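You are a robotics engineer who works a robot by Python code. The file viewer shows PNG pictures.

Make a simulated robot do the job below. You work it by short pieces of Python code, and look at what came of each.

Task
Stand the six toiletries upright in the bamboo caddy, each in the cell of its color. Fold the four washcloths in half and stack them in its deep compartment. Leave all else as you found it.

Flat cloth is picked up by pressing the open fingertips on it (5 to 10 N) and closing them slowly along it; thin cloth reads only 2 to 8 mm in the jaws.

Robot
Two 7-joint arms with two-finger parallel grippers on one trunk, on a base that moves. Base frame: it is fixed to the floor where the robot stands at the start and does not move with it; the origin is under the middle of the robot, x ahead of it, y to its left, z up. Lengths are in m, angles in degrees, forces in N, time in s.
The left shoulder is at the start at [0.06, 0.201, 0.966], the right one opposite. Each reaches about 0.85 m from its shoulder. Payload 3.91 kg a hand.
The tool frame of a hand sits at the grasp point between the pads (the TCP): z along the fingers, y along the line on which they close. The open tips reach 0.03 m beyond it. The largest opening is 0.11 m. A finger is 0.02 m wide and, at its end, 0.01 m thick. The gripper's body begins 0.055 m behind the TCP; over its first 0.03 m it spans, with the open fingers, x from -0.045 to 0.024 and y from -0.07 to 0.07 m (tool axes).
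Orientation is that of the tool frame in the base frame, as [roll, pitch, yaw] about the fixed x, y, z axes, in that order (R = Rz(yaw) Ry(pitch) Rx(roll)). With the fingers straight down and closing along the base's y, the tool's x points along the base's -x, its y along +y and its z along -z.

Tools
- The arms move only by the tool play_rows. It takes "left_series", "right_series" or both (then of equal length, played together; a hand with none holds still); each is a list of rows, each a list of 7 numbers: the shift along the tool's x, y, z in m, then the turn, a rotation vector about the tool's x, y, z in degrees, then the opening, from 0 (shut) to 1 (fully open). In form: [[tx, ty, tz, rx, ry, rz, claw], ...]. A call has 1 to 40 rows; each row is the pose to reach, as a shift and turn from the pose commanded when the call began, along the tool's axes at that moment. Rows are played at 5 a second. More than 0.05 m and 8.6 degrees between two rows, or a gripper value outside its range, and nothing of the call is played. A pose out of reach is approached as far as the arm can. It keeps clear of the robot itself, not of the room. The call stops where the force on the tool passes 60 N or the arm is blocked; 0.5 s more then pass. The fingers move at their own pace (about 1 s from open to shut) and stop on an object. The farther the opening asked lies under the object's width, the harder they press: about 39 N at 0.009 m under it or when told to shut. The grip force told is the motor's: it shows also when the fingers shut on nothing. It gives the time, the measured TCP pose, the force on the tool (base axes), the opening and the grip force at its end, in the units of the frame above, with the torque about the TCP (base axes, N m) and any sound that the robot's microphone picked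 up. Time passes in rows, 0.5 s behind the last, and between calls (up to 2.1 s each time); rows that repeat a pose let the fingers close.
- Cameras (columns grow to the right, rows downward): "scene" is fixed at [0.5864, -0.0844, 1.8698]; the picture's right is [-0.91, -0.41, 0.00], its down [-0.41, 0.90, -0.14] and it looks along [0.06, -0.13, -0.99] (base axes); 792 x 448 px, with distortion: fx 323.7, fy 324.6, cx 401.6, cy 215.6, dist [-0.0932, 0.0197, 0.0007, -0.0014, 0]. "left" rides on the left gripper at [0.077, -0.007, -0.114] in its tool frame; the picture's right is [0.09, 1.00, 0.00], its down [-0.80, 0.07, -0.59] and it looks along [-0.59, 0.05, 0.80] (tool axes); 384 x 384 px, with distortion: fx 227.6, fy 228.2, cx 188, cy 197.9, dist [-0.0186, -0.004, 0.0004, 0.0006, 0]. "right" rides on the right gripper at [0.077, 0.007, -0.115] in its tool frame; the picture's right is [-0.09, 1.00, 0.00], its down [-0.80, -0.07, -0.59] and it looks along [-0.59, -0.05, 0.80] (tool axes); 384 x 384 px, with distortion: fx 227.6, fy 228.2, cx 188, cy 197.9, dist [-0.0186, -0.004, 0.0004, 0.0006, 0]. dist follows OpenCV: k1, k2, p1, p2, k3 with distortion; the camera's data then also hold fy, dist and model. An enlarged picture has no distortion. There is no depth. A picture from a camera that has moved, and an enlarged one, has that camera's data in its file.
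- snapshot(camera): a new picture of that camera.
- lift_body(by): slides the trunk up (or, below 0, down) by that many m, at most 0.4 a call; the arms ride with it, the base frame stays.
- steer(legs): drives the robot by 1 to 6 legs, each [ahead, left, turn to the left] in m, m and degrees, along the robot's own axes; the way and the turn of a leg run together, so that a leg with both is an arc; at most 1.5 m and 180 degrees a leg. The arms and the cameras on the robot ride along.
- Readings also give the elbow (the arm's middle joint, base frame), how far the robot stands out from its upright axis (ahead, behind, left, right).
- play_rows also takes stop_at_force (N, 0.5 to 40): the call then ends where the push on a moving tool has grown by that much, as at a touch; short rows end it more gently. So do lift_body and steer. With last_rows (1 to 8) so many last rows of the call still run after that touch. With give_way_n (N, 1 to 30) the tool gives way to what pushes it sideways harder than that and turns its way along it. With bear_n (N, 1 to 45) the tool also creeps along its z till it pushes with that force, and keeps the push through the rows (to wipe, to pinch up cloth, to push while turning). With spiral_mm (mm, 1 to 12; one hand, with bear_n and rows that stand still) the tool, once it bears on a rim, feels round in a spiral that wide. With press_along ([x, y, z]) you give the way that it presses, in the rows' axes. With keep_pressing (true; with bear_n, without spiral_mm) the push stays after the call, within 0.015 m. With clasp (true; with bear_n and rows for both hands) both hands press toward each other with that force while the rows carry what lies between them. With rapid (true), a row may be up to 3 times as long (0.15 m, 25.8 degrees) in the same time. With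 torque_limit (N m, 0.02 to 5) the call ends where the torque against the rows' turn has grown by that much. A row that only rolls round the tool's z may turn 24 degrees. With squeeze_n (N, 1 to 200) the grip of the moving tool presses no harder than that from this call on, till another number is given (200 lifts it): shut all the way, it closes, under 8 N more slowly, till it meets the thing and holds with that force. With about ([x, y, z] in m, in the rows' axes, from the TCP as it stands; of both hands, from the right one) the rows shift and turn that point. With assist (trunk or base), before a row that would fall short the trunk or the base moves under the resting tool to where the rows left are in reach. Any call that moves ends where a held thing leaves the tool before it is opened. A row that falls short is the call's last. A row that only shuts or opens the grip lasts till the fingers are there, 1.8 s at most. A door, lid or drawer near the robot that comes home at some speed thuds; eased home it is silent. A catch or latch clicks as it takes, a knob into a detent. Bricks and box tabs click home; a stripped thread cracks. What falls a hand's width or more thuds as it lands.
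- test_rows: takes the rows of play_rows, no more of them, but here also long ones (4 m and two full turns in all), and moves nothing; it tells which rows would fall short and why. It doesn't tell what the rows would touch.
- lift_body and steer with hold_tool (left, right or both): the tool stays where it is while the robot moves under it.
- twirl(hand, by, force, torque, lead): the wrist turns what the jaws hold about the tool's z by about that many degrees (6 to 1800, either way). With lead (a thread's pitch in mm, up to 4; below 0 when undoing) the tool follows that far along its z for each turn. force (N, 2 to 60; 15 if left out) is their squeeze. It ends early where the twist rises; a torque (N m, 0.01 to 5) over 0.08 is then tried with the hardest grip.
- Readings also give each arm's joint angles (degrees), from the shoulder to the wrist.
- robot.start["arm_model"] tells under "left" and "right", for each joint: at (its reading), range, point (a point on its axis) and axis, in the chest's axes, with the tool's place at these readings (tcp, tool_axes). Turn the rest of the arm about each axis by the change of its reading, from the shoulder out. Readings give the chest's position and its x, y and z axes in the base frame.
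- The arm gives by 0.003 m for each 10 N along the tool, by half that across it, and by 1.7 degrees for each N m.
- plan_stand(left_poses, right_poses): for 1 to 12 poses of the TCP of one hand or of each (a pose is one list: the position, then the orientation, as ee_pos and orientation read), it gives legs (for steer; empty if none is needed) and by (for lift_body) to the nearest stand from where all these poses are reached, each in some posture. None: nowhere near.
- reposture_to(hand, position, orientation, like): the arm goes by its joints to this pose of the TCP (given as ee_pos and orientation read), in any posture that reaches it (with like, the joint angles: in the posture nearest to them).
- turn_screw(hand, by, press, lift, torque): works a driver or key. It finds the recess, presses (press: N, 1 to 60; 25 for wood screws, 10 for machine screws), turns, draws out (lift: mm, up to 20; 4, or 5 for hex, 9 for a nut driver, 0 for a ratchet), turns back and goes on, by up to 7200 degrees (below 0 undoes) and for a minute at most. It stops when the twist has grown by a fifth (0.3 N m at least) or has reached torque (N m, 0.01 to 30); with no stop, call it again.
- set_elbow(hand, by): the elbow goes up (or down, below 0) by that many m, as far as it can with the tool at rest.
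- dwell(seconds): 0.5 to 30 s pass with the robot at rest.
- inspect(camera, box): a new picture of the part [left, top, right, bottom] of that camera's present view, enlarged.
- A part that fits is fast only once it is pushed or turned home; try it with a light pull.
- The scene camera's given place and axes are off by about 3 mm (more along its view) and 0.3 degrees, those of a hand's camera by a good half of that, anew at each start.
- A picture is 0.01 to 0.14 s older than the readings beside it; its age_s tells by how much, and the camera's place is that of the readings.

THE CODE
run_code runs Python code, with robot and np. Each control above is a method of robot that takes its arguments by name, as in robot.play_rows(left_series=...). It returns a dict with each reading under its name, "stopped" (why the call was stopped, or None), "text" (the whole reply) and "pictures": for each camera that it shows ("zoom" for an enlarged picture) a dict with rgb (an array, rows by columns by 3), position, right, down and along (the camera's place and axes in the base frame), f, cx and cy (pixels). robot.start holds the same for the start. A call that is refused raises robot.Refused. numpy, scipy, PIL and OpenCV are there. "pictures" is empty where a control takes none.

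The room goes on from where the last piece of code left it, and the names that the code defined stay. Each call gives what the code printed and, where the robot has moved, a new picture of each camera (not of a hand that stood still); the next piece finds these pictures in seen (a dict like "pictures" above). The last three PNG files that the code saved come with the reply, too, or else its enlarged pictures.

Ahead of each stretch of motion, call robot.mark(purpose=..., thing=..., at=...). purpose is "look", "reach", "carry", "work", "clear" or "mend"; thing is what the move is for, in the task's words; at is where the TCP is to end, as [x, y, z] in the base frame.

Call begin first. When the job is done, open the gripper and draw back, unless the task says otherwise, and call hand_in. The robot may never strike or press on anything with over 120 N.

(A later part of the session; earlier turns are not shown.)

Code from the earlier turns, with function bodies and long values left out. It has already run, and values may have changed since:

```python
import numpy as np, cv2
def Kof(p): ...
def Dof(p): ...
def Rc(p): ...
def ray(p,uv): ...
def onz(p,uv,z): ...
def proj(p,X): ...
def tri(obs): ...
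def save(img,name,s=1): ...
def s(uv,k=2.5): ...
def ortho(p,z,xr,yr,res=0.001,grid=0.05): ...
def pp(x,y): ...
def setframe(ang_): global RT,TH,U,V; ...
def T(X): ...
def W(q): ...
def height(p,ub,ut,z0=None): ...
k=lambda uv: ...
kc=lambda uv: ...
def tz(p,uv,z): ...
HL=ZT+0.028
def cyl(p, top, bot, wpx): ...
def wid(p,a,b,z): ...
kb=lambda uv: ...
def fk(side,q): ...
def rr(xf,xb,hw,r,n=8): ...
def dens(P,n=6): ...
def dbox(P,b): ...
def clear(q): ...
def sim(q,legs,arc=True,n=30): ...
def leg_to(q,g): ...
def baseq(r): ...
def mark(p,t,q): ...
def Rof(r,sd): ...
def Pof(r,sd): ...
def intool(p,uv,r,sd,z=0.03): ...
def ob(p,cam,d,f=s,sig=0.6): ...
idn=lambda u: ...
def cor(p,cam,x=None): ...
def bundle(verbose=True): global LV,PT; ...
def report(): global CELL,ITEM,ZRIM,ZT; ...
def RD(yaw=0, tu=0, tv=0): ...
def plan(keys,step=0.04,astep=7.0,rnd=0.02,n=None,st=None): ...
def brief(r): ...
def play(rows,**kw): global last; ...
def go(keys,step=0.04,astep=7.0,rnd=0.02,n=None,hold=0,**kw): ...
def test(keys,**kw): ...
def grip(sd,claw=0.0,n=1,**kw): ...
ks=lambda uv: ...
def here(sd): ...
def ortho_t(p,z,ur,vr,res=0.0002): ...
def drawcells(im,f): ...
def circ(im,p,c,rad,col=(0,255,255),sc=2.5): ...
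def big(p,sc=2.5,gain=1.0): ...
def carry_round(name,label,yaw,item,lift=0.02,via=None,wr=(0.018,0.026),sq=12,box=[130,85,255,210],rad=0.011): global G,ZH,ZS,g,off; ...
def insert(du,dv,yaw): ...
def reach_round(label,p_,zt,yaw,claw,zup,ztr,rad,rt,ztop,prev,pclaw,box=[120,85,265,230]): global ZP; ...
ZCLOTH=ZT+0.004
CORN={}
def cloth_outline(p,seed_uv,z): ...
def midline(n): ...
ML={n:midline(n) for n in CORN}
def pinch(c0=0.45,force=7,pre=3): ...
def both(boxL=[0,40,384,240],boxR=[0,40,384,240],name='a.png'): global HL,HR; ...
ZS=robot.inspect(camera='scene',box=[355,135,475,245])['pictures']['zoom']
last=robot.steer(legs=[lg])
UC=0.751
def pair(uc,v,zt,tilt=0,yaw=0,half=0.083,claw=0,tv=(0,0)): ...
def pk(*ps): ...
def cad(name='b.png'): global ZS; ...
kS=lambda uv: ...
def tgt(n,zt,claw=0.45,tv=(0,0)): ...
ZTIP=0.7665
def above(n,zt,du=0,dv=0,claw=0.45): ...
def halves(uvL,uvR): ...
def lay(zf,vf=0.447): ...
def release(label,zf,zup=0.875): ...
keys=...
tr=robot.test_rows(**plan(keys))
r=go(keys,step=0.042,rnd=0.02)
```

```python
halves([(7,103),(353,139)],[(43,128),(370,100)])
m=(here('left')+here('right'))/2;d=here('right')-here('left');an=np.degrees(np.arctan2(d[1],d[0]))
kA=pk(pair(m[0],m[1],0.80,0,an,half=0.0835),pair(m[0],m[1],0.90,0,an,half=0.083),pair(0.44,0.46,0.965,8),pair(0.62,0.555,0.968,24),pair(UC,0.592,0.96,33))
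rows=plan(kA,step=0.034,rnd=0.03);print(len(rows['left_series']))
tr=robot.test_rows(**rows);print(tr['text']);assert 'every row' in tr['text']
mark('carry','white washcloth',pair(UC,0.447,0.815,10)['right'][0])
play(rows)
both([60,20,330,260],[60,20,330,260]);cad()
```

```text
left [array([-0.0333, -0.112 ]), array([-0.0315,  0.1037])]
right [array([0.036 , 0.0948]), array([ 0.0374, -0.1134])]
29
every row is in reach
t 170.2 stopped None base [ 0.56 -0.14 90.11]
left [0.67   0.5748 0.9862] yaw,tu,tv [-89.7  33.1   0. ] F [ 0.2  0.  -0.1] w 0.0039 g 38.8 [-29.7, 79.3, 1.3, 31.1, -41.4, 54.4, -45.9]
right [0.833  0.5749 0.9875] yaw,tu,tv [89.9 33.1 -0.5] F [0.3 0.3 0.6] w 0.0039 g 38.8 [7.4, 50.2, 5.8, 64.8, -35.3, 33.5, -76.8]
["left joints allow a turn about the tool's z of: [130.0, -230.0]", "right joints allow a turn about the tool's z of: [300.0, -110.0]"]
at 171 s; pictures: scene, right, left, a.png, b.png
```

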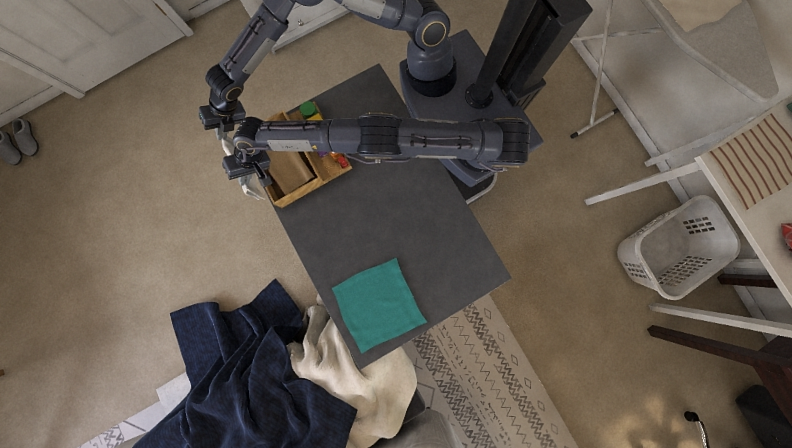

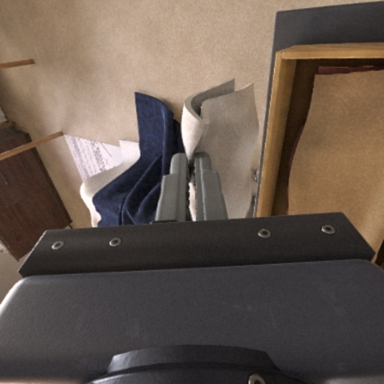

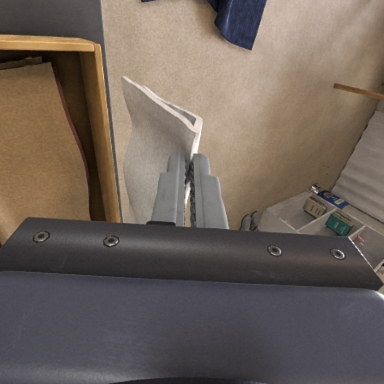

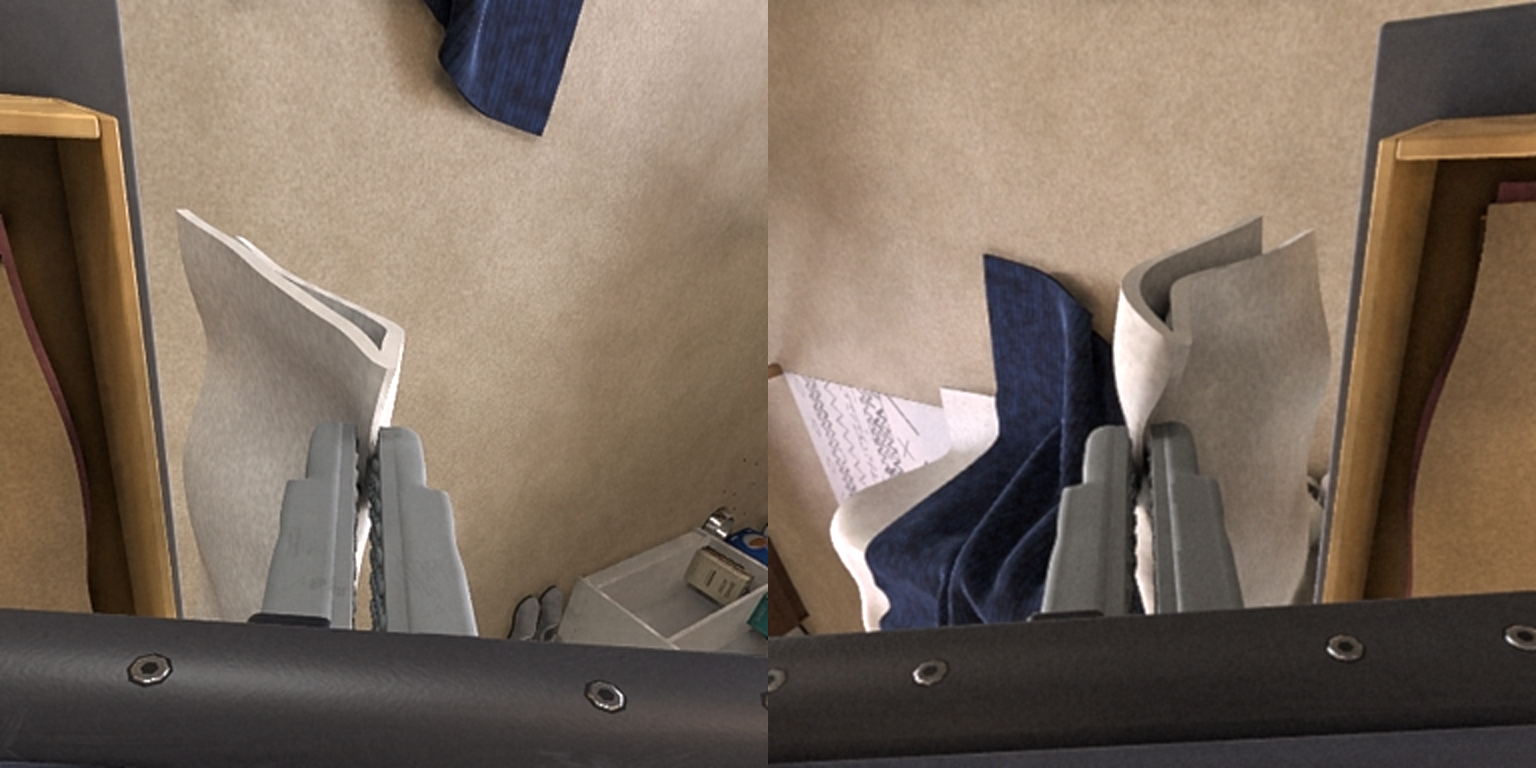

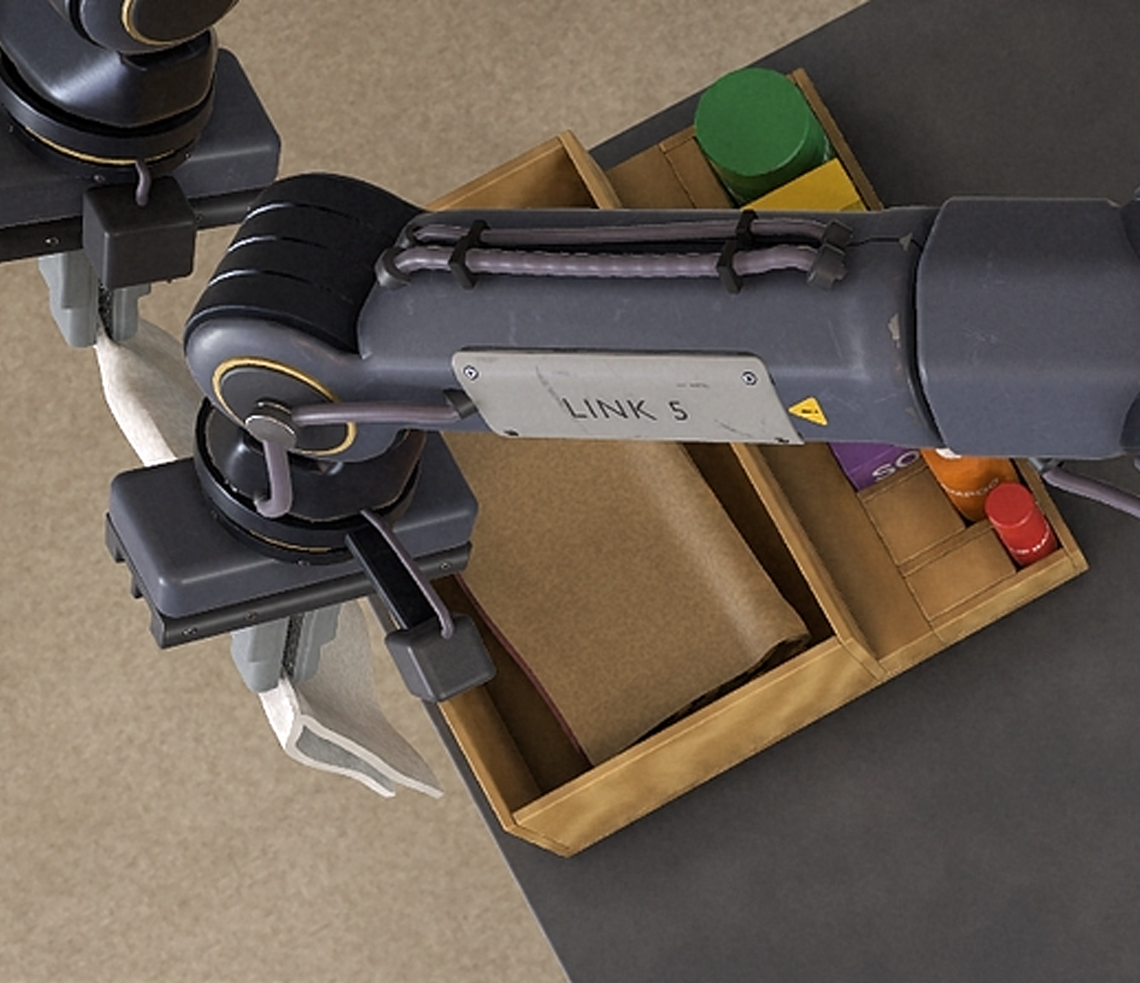

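```python
for a_,b_ in [((181,210),(442,795)),((240,237),(394,795))]:
    X,e=tri([(cor(HL,'left'),s(a_,2)),(cor(ZS,'scene'),kS(b_))]);print(T(X),e)
def lay(zf,vf=0.447):
    d=zf-0.779
    go(pk(pair(UC,0.594,0.912,34),pair(UC,0.54,0.868+0.3*d,27),pair(UC,0.50,0.835+0.55*d,20),pair(UC,vf+0.019,0.803+0.75*d,14,half=0.0835),pair(UC,vf,zf,12,half=0.084)),step=0.014,rnd=0.012)
    both([20,0,360,250],[20,0,360,250]);cad()
lay(0.817,0.440)
```

```text
[0.6304 0.586  0.853 ] [0.0006, 0.0006]
[0.6367 0.6012 0.8634] [0.0006, 0.0006]
t 175.6 stopped None base [ 0.56 -0.14 90.11]
left [0.6649 0.4334 0.8456] yaw,tu,tv [-90.2  11.9  -0.2] F [0.7 0.1 0.2] w 0.0039 g 39.3 [-28.1, 76.5, 3.3, 60.7, -36.6, 47.7, -37.3]
right [0.8351 0.4336 0.8469] yaw,tu,tv [90.  11.9 -0.2] F [-0.  -0.3  0.8] w 0.0039 g 39.1 [10.6, 51.6, 0.9, 85.6, -35.9, 31.7, -73.2]
["left joints allow a turn about the tool's z of: [140.0, -250.0]", "right joints allow a turn about the tool's z of: [310.0, -110.0]"]
at 176 s; pictures: scene, right, left, a.png, b.png
```

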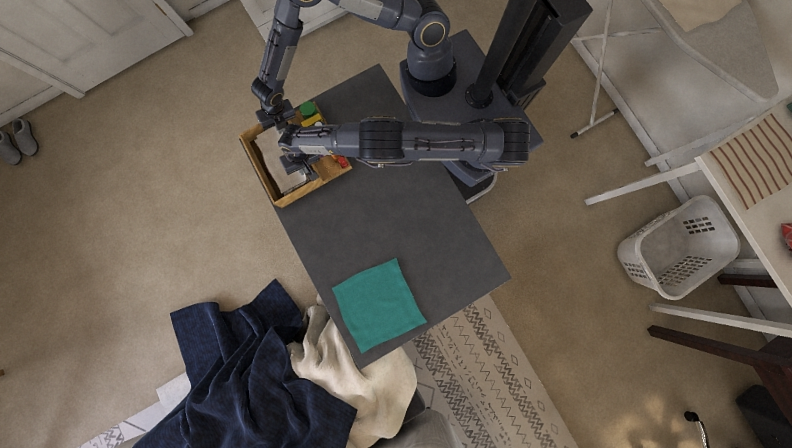

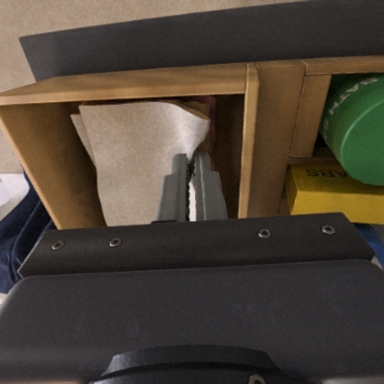

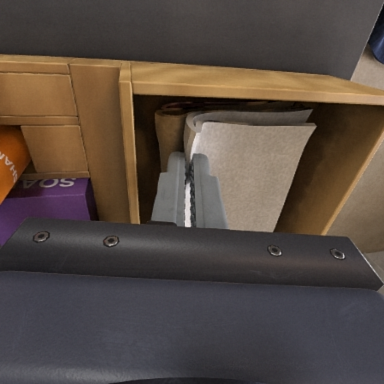

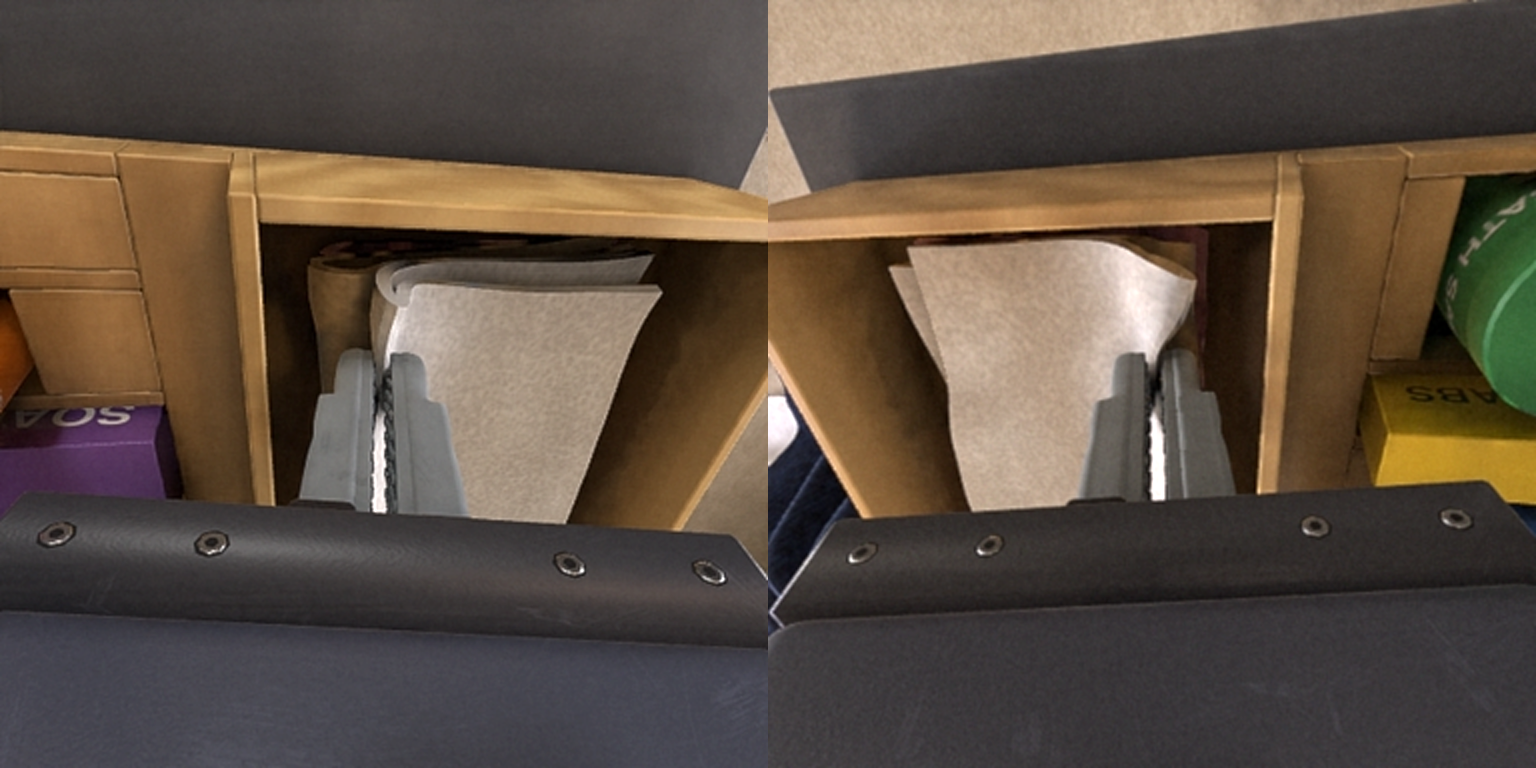

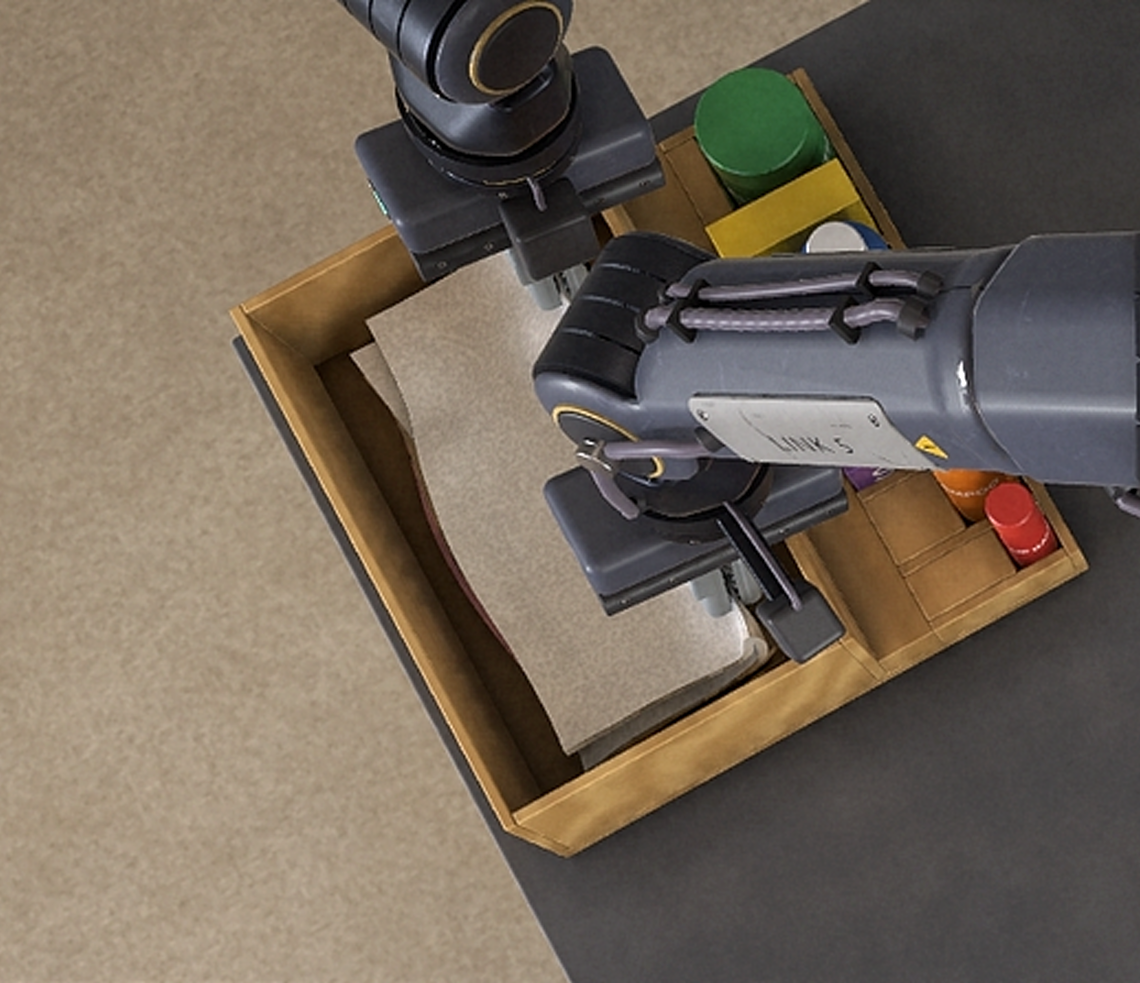

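```python
def release(label,zf,vf,zup=0.885):
    mark('clear',label,(UC+0.084,vf,zup+0.03))
    play({'left_series':[[0,0,0,0,0,0,c] for c in(0.12,0.2)],'right_series':[[0,0,0,0,0,0,c] for c in(0.12,0.2)]})
    go(pk(pair(UC,vf-0.007,zf+0.018,9,half=0.084,claw=0.2),pair(UC,vf,zup,0,half=0.084,claw=0.25)),step=0.022,rnd=0.006)
    both([20,0,360,250],[20,0,360,250]);cad()
release('white washcloth',0.817,0.440)
```

```text
t 177.6 stopped None base [ 0.56 -0.14 90.11]
left [0.6643 0.4333 0.8458] yaw,tu,tv [-90.1  11.8  -0.1] F [0.1 0.2 0.1] w 0.0218 g 0.0 [-28.1, 76.4, 3.3, 60.6, -36.6, 47.9, -37.4]
right [0.8354 0.4336 0.8465] yaw,tu,tv [90.  11.8  0.1] F [ 0.3 -0.4  0.6] w 0.0218 g 0.0 [10.9, 51.7, 1.2, 85.5, -35.7, 31.9, -73.5]
["left joints allow a turn about the tool's z of: [140.0, -250.0]", "right joints allow a turn about the tool's z of: [310.0, -110.0]"]
t 179.3 stopped None base [ 0.56 -0.14 90.11]
left [0.6676 0.44   0.9154] yaw,tu,tv [-90.3   0.2  -0. ] F [0.  0.1 0. ] w 0.0257 g 0.0 [-26.3, 76.8, 10.0, 44.2, -28.9, 71.8, -48.8]
right [0.8343 0.44   0.9151] yaw,tu,tv [90.1  0.  -0.2] F [ 0.1 -0.3  0.2] w 0.0268 g 0.1 [9.6, 50.0, 5.8, 72.8, -29.3, 58.5, -80.2]
["left joints allow a turn about the tool's z of: [130.0, -240.0]", "right joints allow a turn about the tool's z of: [300.0, -100.0]"]
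at 179 s; pictures: scene, right, left, a.png, b.png
```

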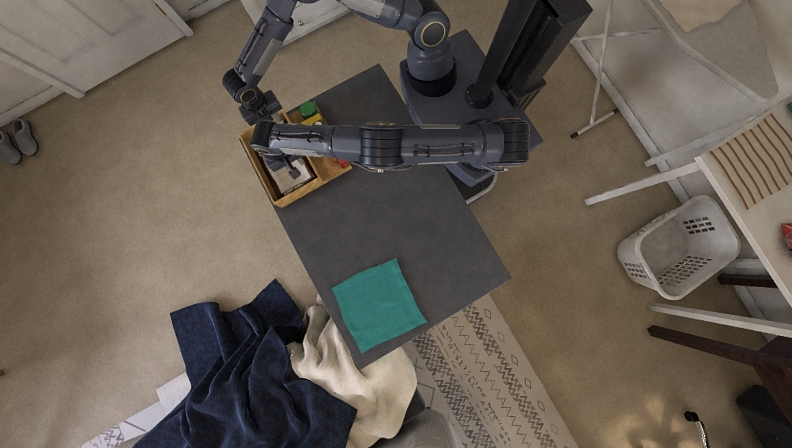

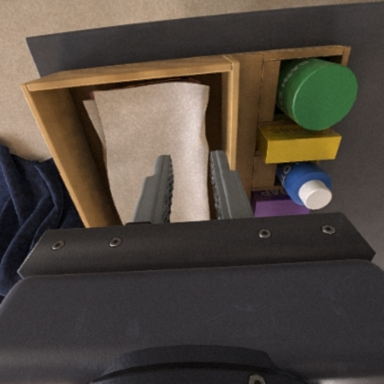

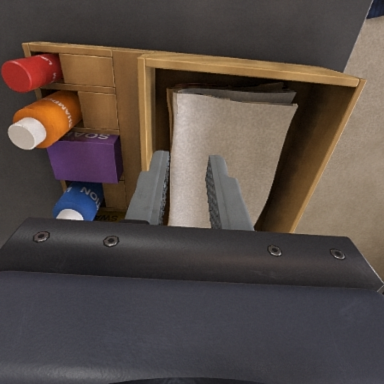

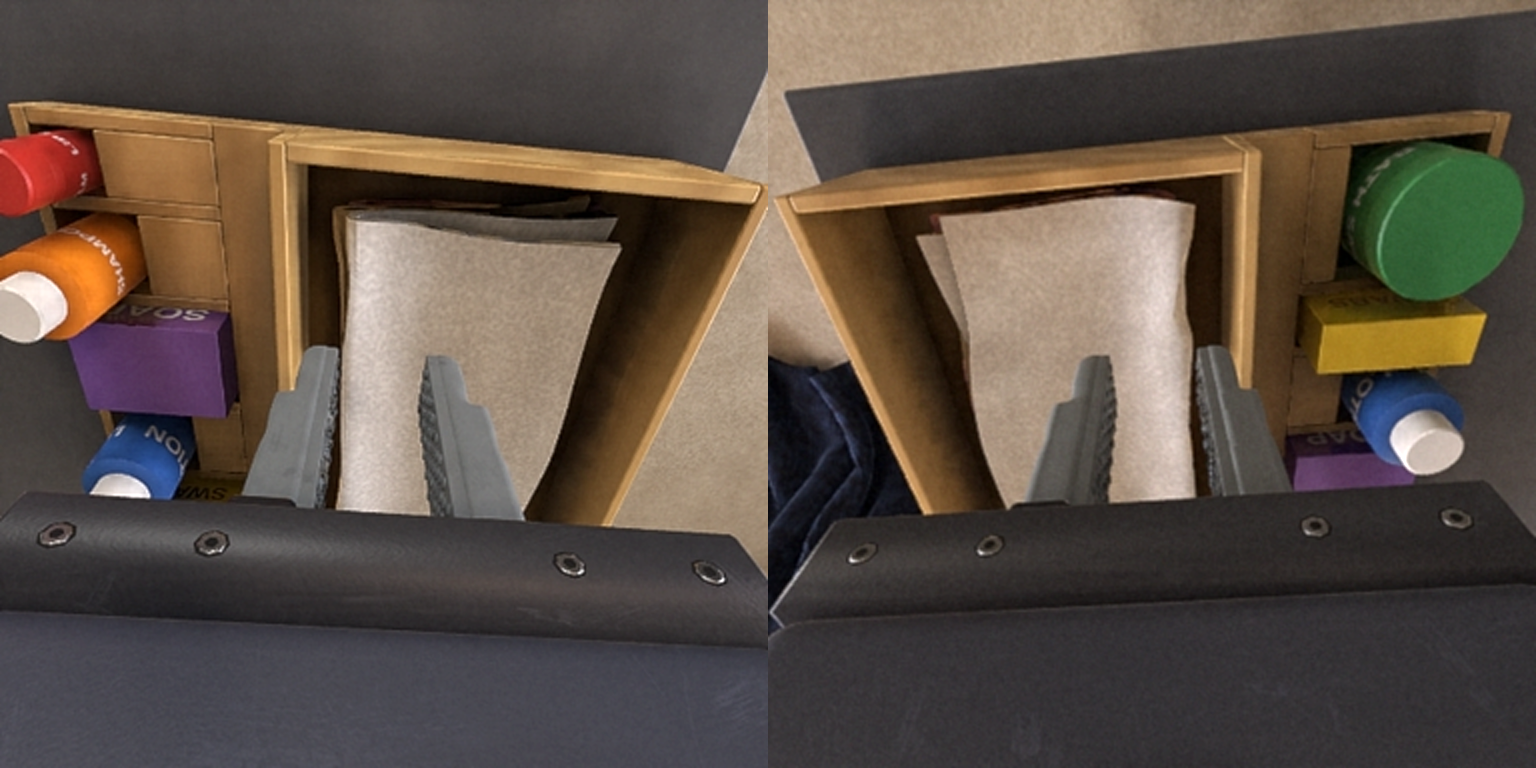

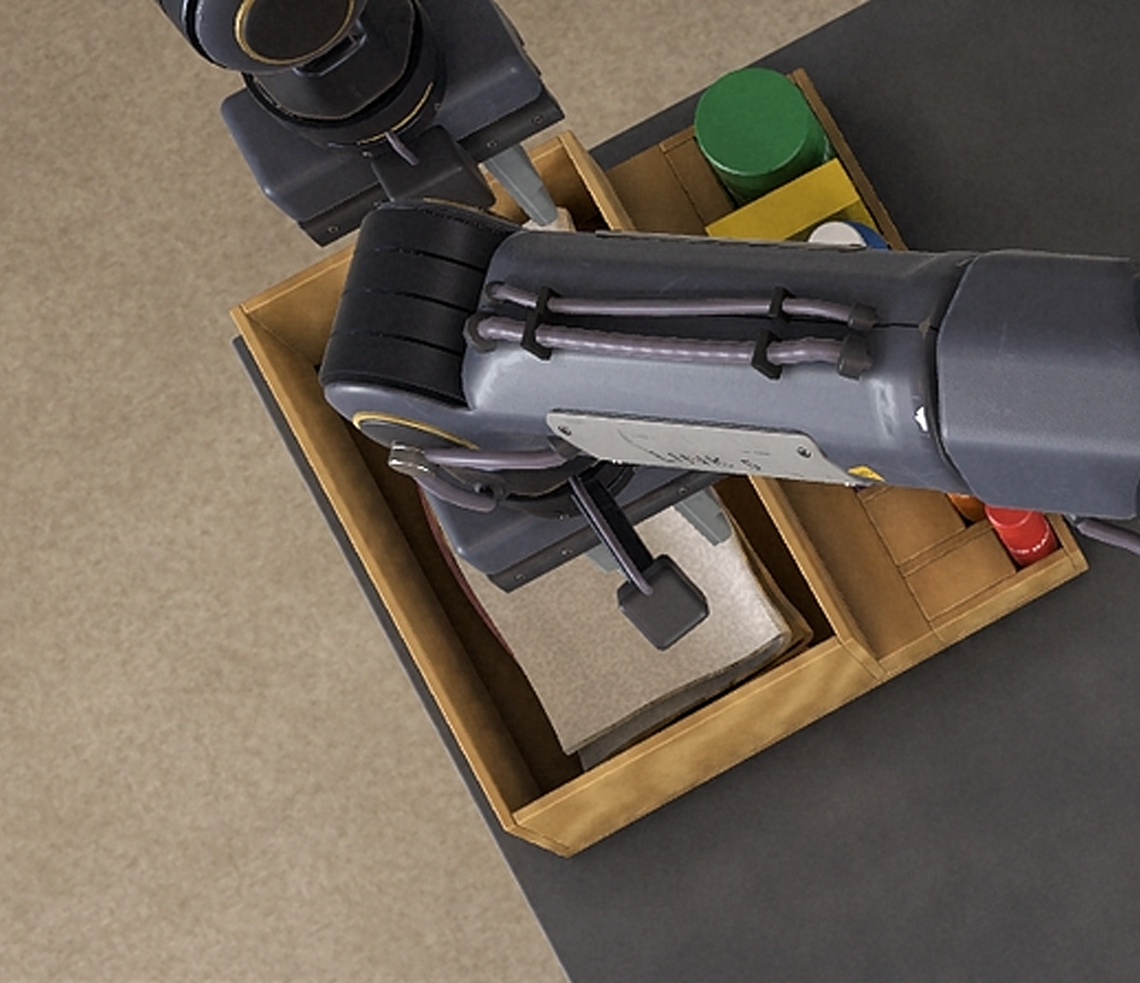

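```python
for a_,b_ in [((622,244),(565,753)),((358,220),(781,634))]:
    X,e=tri([(cor(HL,'left'),s(a_,2)),(cor(ZS,'scene'),kS(b_))]);print(T(X),e)
p=robot.inspect(camera='scene',box=[325,252,433,360])['pictures']['zoom'];o=cloth_outline(cor(p,'scene'),(396,223),ZCLOTH);m=o.mean(0)
c=np.array([o[np.argmax((o-m)@np.array(d))] for d in[(-1,-1),(1,-1),(1,1),(-1,1)]]);print(c-CORN['teal']);assert np.abs(c-CORN['teal']).max()<0.005
ML['teal']=(ML['teal'][0]-[0,0.004],ML['teal'][1]-[0,0.004],ML['teal'][2])
lg=leg_to(baseq(last),np.array([0.37,-0.135,np.pi/2]));print(lg,np.array([clear(q) for q in sim(baseq(last),[lg])]).min(0))
mark('reach','teal washcloth',tgt('teal',ZTIP)['right'][0])
last=robot.steer(legs=[lg]);brief(last);assert last['stopped'] is None
keys=pk(above('teal',0.865,0.04),above('teal',0.815),tgt('teal',ZTIP))
tr=robot.test_rows(**plan(keys));print(tr['text']);assert 'every row' in tr['text']
r=go(keys,step=0.042,rnd=0.018);cad()
```

```text
[0.6385 0.5421 0.8013] [0.0013, 0.0013]
[0.6338 0.4281 0.8168] [0.0001, 0.0001]
[[ 0.0007 -0.0004]
 [-0.0004 -0.0007]
 [ 0.0003 -0.0011]
 [ 0.0004  0.0007]]
[0.004876379029734412, 0.19044022644068784, -0.1103715278847234] [0.     0.0521 0.4206]
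t 181.2 stopped None base [ 0.37  -0.139 89.71 ]
left [0.4769 0.4431 0.9176] yaw,tu,tv [-90.3   0.4  -0. ] F [0.  0.1 0.2] w 0.0257 g 0.1 [-24.8, 77.1, 10.3, 43.5, -28.7, 71.8, -50.3]
right [0.6437 0.4425 0.9176] yaw,tu,tv [90.   0.2 -0.3] F [-0.  -0.1  0.7] w 0.0268 g 0.0 [8.1, 51.7, 5.5, 70.9, -29.6, 59.5, -79.1]
every row is in reach
t 185.2 stopped None base [ 0.371 -0.139 89.71 ]
left [0.0653 0.4481 0.7947] yaw,tu,tv [-94.   -0.2   0.2] F [ 0.2 -1.1  1.1] w 0.0484 g 0.0 [18.2, 66.1, 6.6, 63.2, -33.3, 50.7, -88.3]
right [0.2357 0.4327 0.7973] yaw,tu,tv [85.8  0.3  0.1] F [-0.  -0.3  0.4] w 0.0499 g 0.1 [-27.8, 95.5, 6.0, 29.9, -26.2, 67.0, -45.1]
["left joints allow a turn about the tool's z of: [100.0, -300.0]", "right joints allow a turn about the tool's z of: [230.0, -130.0]"]
at 185 s; pictures: scene, right, left, b.png
```

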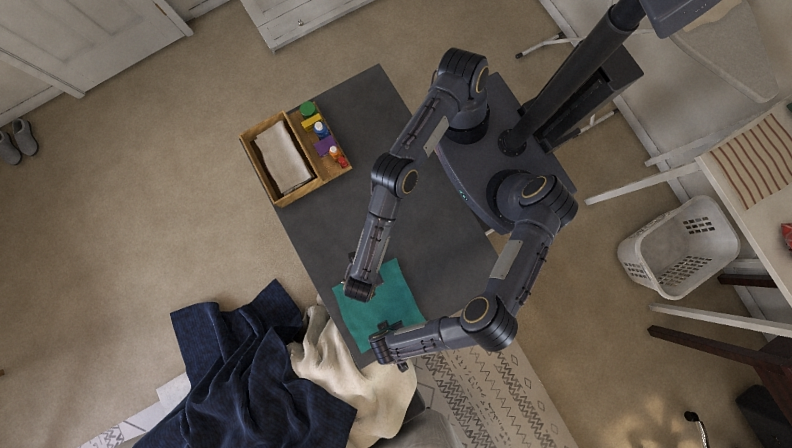

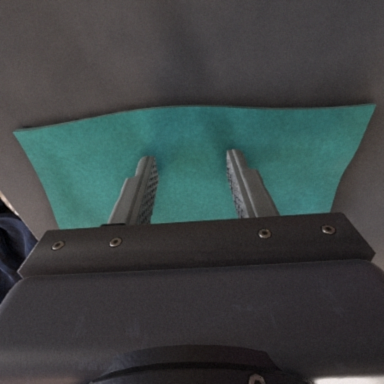

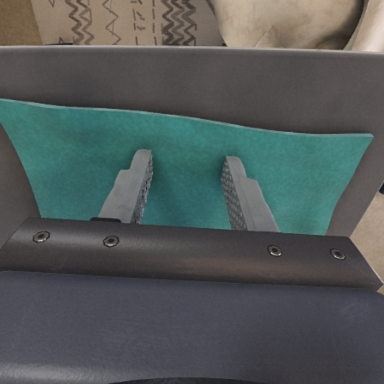

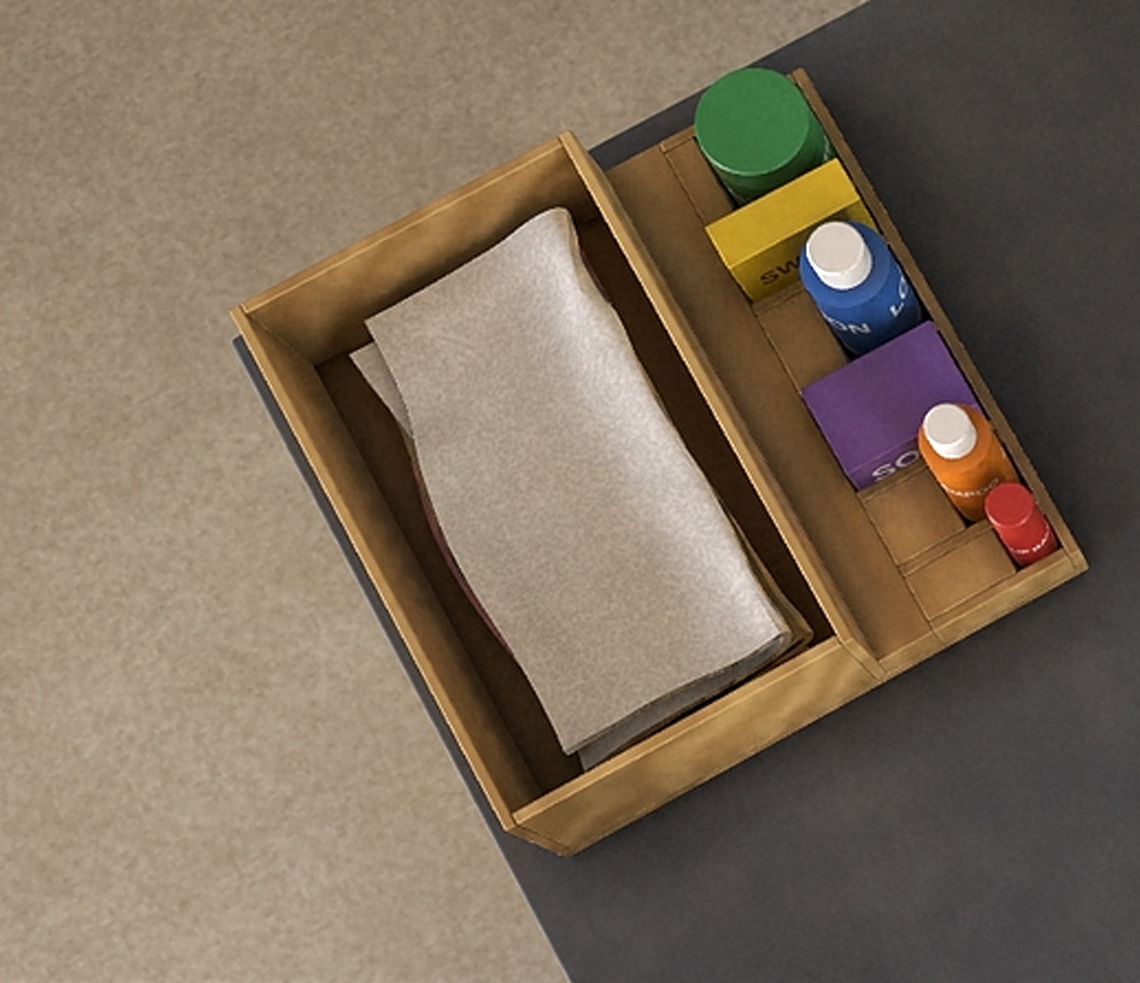

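```python
mark('work','teal washcloth',here('right'))
pinch(pre=4)
both([0,60,384,230],[0,60,384,230])
```

```text
t 193.6 stopped None base [ 0.371 -0.139 89.71 ]
left [0.0653 0.4475 0.7942] yaw,tu,tv [-94.4  -0.4  -0.1] F [ 0.3 -3.8  6.9] w 0.007 g 9.7 [18.5, 66.5, 6.9, 62.6, -33.2, 51.3, -89.0]
right [0.2353 0.4336 0.7933] yaw,tu,tv [85.8  0.3  0.3] F [-0.7 -1.   8.1] w 0.007 g 9.0 [-27.6, 96.7, 6.1, 28.1, -26.0, 67.5, -45.6]
["left joints allow a turn about the tool's z of: [90.0, -300.0]", "right joints allow a turn about the tool's z of: [230.0, -130.0]"]
at 194 s; pictures: scene, right, left, a.png
```

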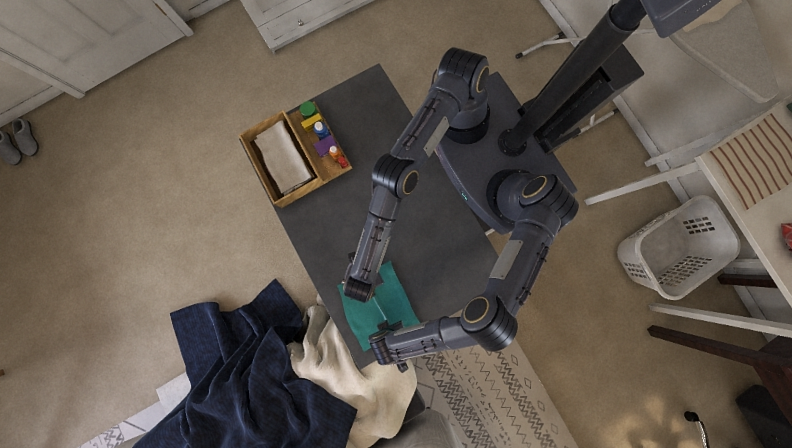

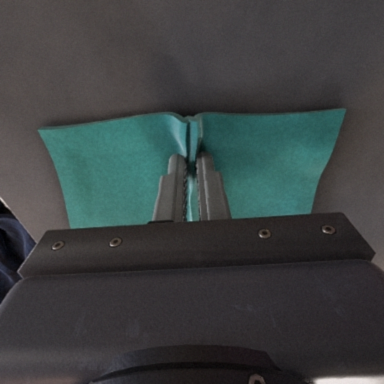

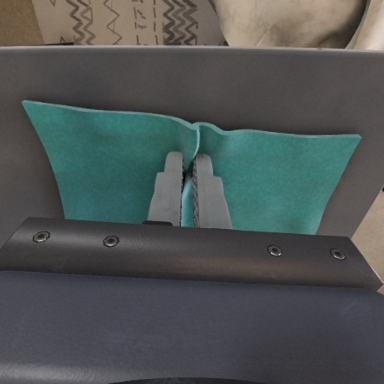

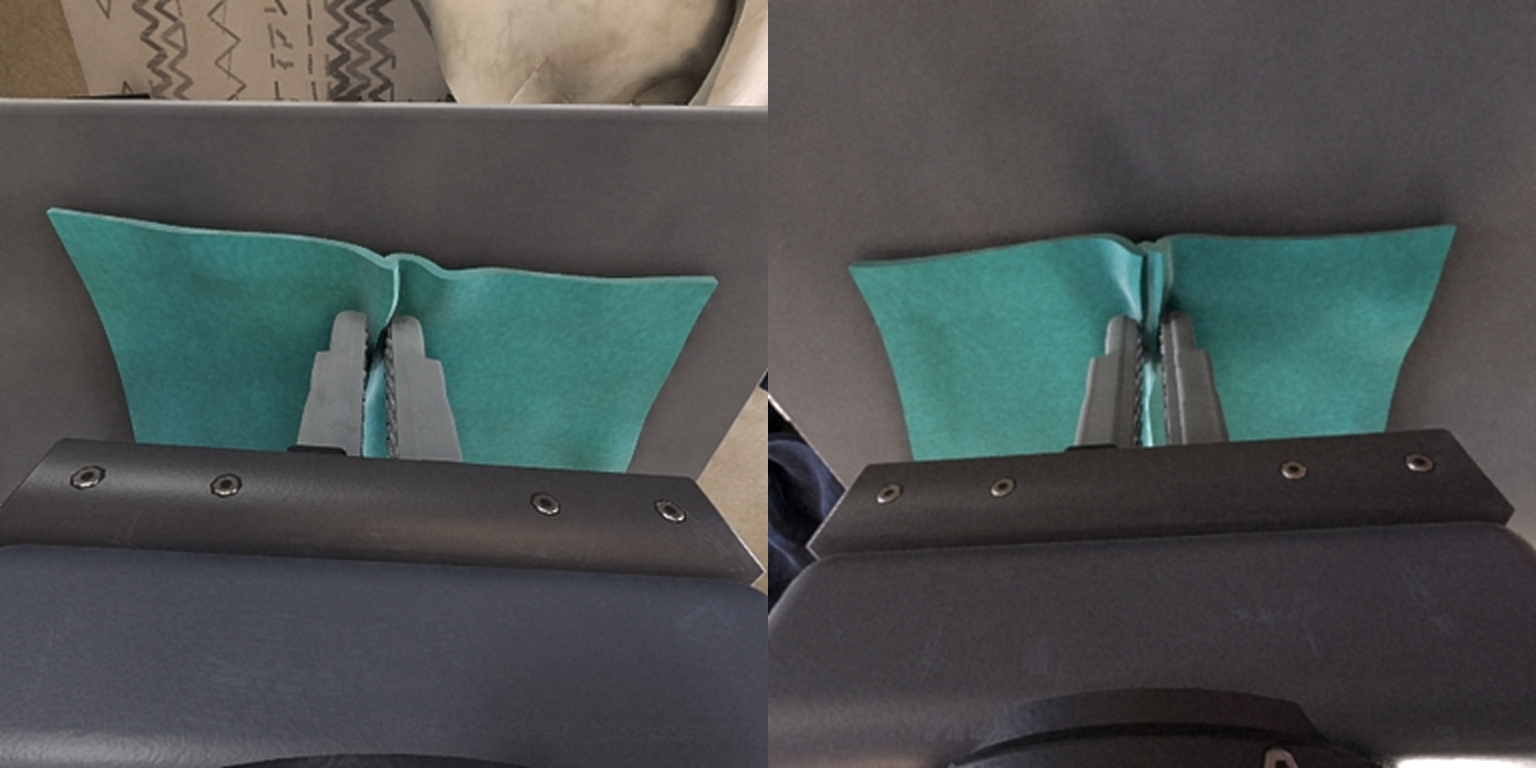

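```python
halves([(23,101),(361,137)],[(37,131),(346,109)])
m=(here('left')+here('right'))/2;d=here('right')-here('left');an=np.degrees(np.arctan2(d[1],d[0]))
kA=pk(pair(m[0],m[1],0.80,0,an,half=0.0842),pair(m[0],m[1],0.895,0,an,half=0.0835),pair(0.26,0.47,0.96,8))
rows=plan(kA,step=0.028,rnd=0.025)
tr=robot.test_rows(**rows);print(tr['text']);assert 'every row' in tr['text']
mark('carry','teal washcloth',pair(UC,0.44,0.83,10)['right'][0])
r=play(rows);assert r['stopped'] is None and min(r['left_width'],r['right_width'])>0.002
lg=leg_to(baseq(last),np.array([0.56,-0.138,np.pi/2]))
last=robot.steer(legs=[lg]);brief(last);assert last['stopped'] is None and min(last['left_width'],last['right_width'])>0.002
rows=plan(pk(pair(0.62,0.555,0.966,24),pair(UC,0.594,0.957,33)),step=0.03,rnd=0.03)
tr=robot.test_rows(**rows);print(tr['text']);assert 'every row' in tr['text']
play(rows)
both([60,20,330,260],[60,20,330,260]);cad()
```

```text
left [array([-0.0436, -0.0996]), array([-0.0238,  0.1105])]
right [array([0.0421, 0.097 ]), array([ 0.0249, -0.1018])]
every row is in reach
t 197.2 stopped None base [ 0.371 -0.139 89.71 ]
left [0.1773 0.4664 0.9865] yaw,tu,tv [-89.8   8.3   0.2] F [-0.1  0.2 -0.1] w 0.0057 g 4.2 [1.8, 47.3, 8.4, 71.3, -31.2, 58.5, -71.7]
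right [0.3419 0.469  0.9838] yaw,tu,tv [89.9  7.6 -0.1] F [ 0.2 -0.2  0.6] w 0.0065 g 6.8 [-23.9, 65.8, 5.0, 51.3, -28.5, 68.3, -53.1]
["left joints allow a turn about the tool's z of: [110.0, -290.0]", "right joints allow a turn about the tool's z of: [250.0, -130.0]"]
t 199.2 stopped None base [ 0.557 -0.133 90.31 ]
left [0.3549 0.469  0.9838] yaw,tu,tv [-89.4   8.2   0.2] F [0.1 0.1 0.3] w 0.0057 g 4.2 [0.5, 45.7, 8.1, 73.6, -31.8, 58.0, -69.9]
right [0.519  0.4733 0.9815] yaw,tu,tv [90.3  7.5 -0.3] F [0.2 0.  0.3] w 0.0065 g 6.7 [-23.6, 63.1, 5.1, 55.3, -28.6, 66.4, -52.6]
every row is in reach
t 204.1 stopped None base [ 0.557 -0.133 90.31 ]
left [0.6716 0.5751 0.9853] yaw,tu,tv [-89.9  32.9   0.4] F [0.2 0.2 0.2] w 0.0055 g 4.4 [-30.8, 79.6, 1.1, 31.3, -41.5, 54.9, -45.2]
right [0.8377 0.5749 0.9835] yaw,tu,tv [89.9 33.2  0. ] F [ 0.1 -0.1  0.6] w 0.0065 g 6.0 [9.1, 48.9, 5.6, 67.1, -34.0, 31.7, -78.3]
["left joints allow a turn about the tool's z of: [130.0, -230.0]", "right joints allow a turn about the tool's z of: [300.0, -110.0]"]
at 205 s; pictures: scene, right, left, a.png, b.png
```

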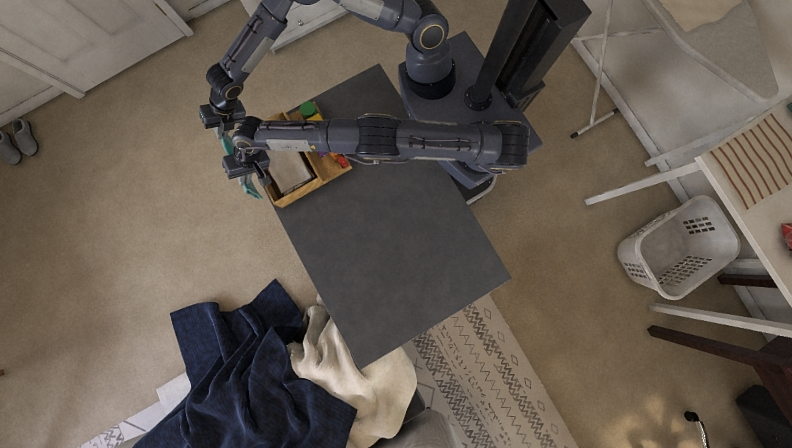

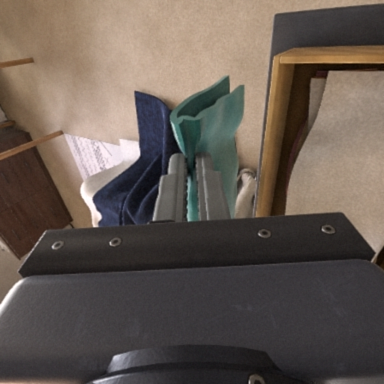

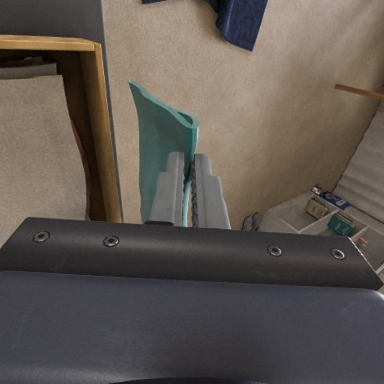

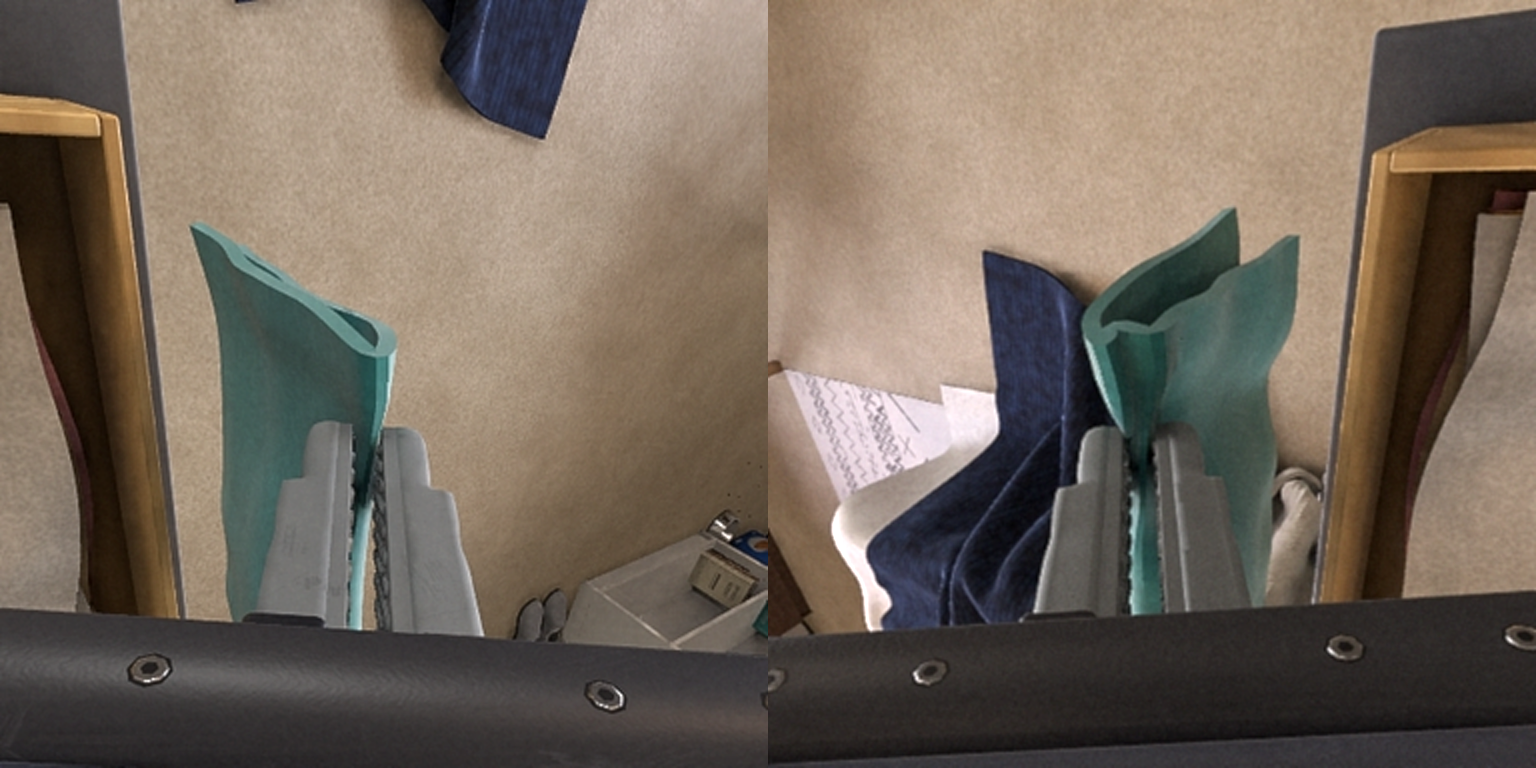

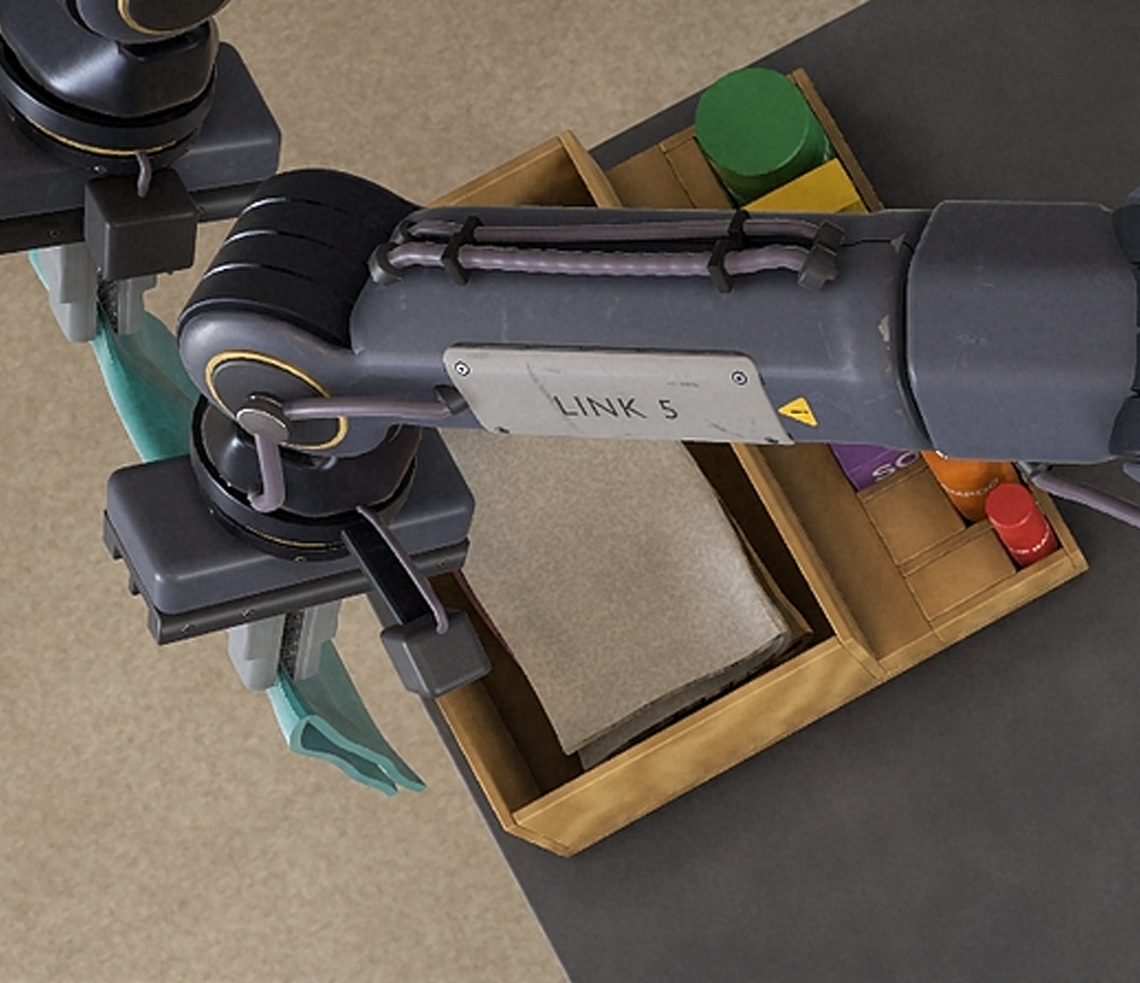

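```python
UC=0.7495
lay(0.831,0.442)
```

```text
t 208.9 stopped None base [ 0.557 -0.133 90.31 ]
left [0.6654 0.4356 0.8601] yaw,tu,tv [-90.   12.1  -0.2] F [0.1 0.4 0.1] w 0.0039 g 39.1 [-29.4, 75.1, 3.6, 61.2, -36.3, 48.8, -36.7]
right [0.8337 0.435  0.8612] yaw,tu,tv [90.  11.7  0.4] F [0.2 0.  0.5] w 0.0065 g 6.2 [11.2, 49.0, 1.2, 87.2, -34.3, 32.6, -74.9]
["left joints allow a turn about the tool's z of: [140.0, -250.0]", "right joints allow a turn about the tool's z of: [310.0, -110.0]"]
at 209 s; pictures: scene, right, left, a.png, b.png
```

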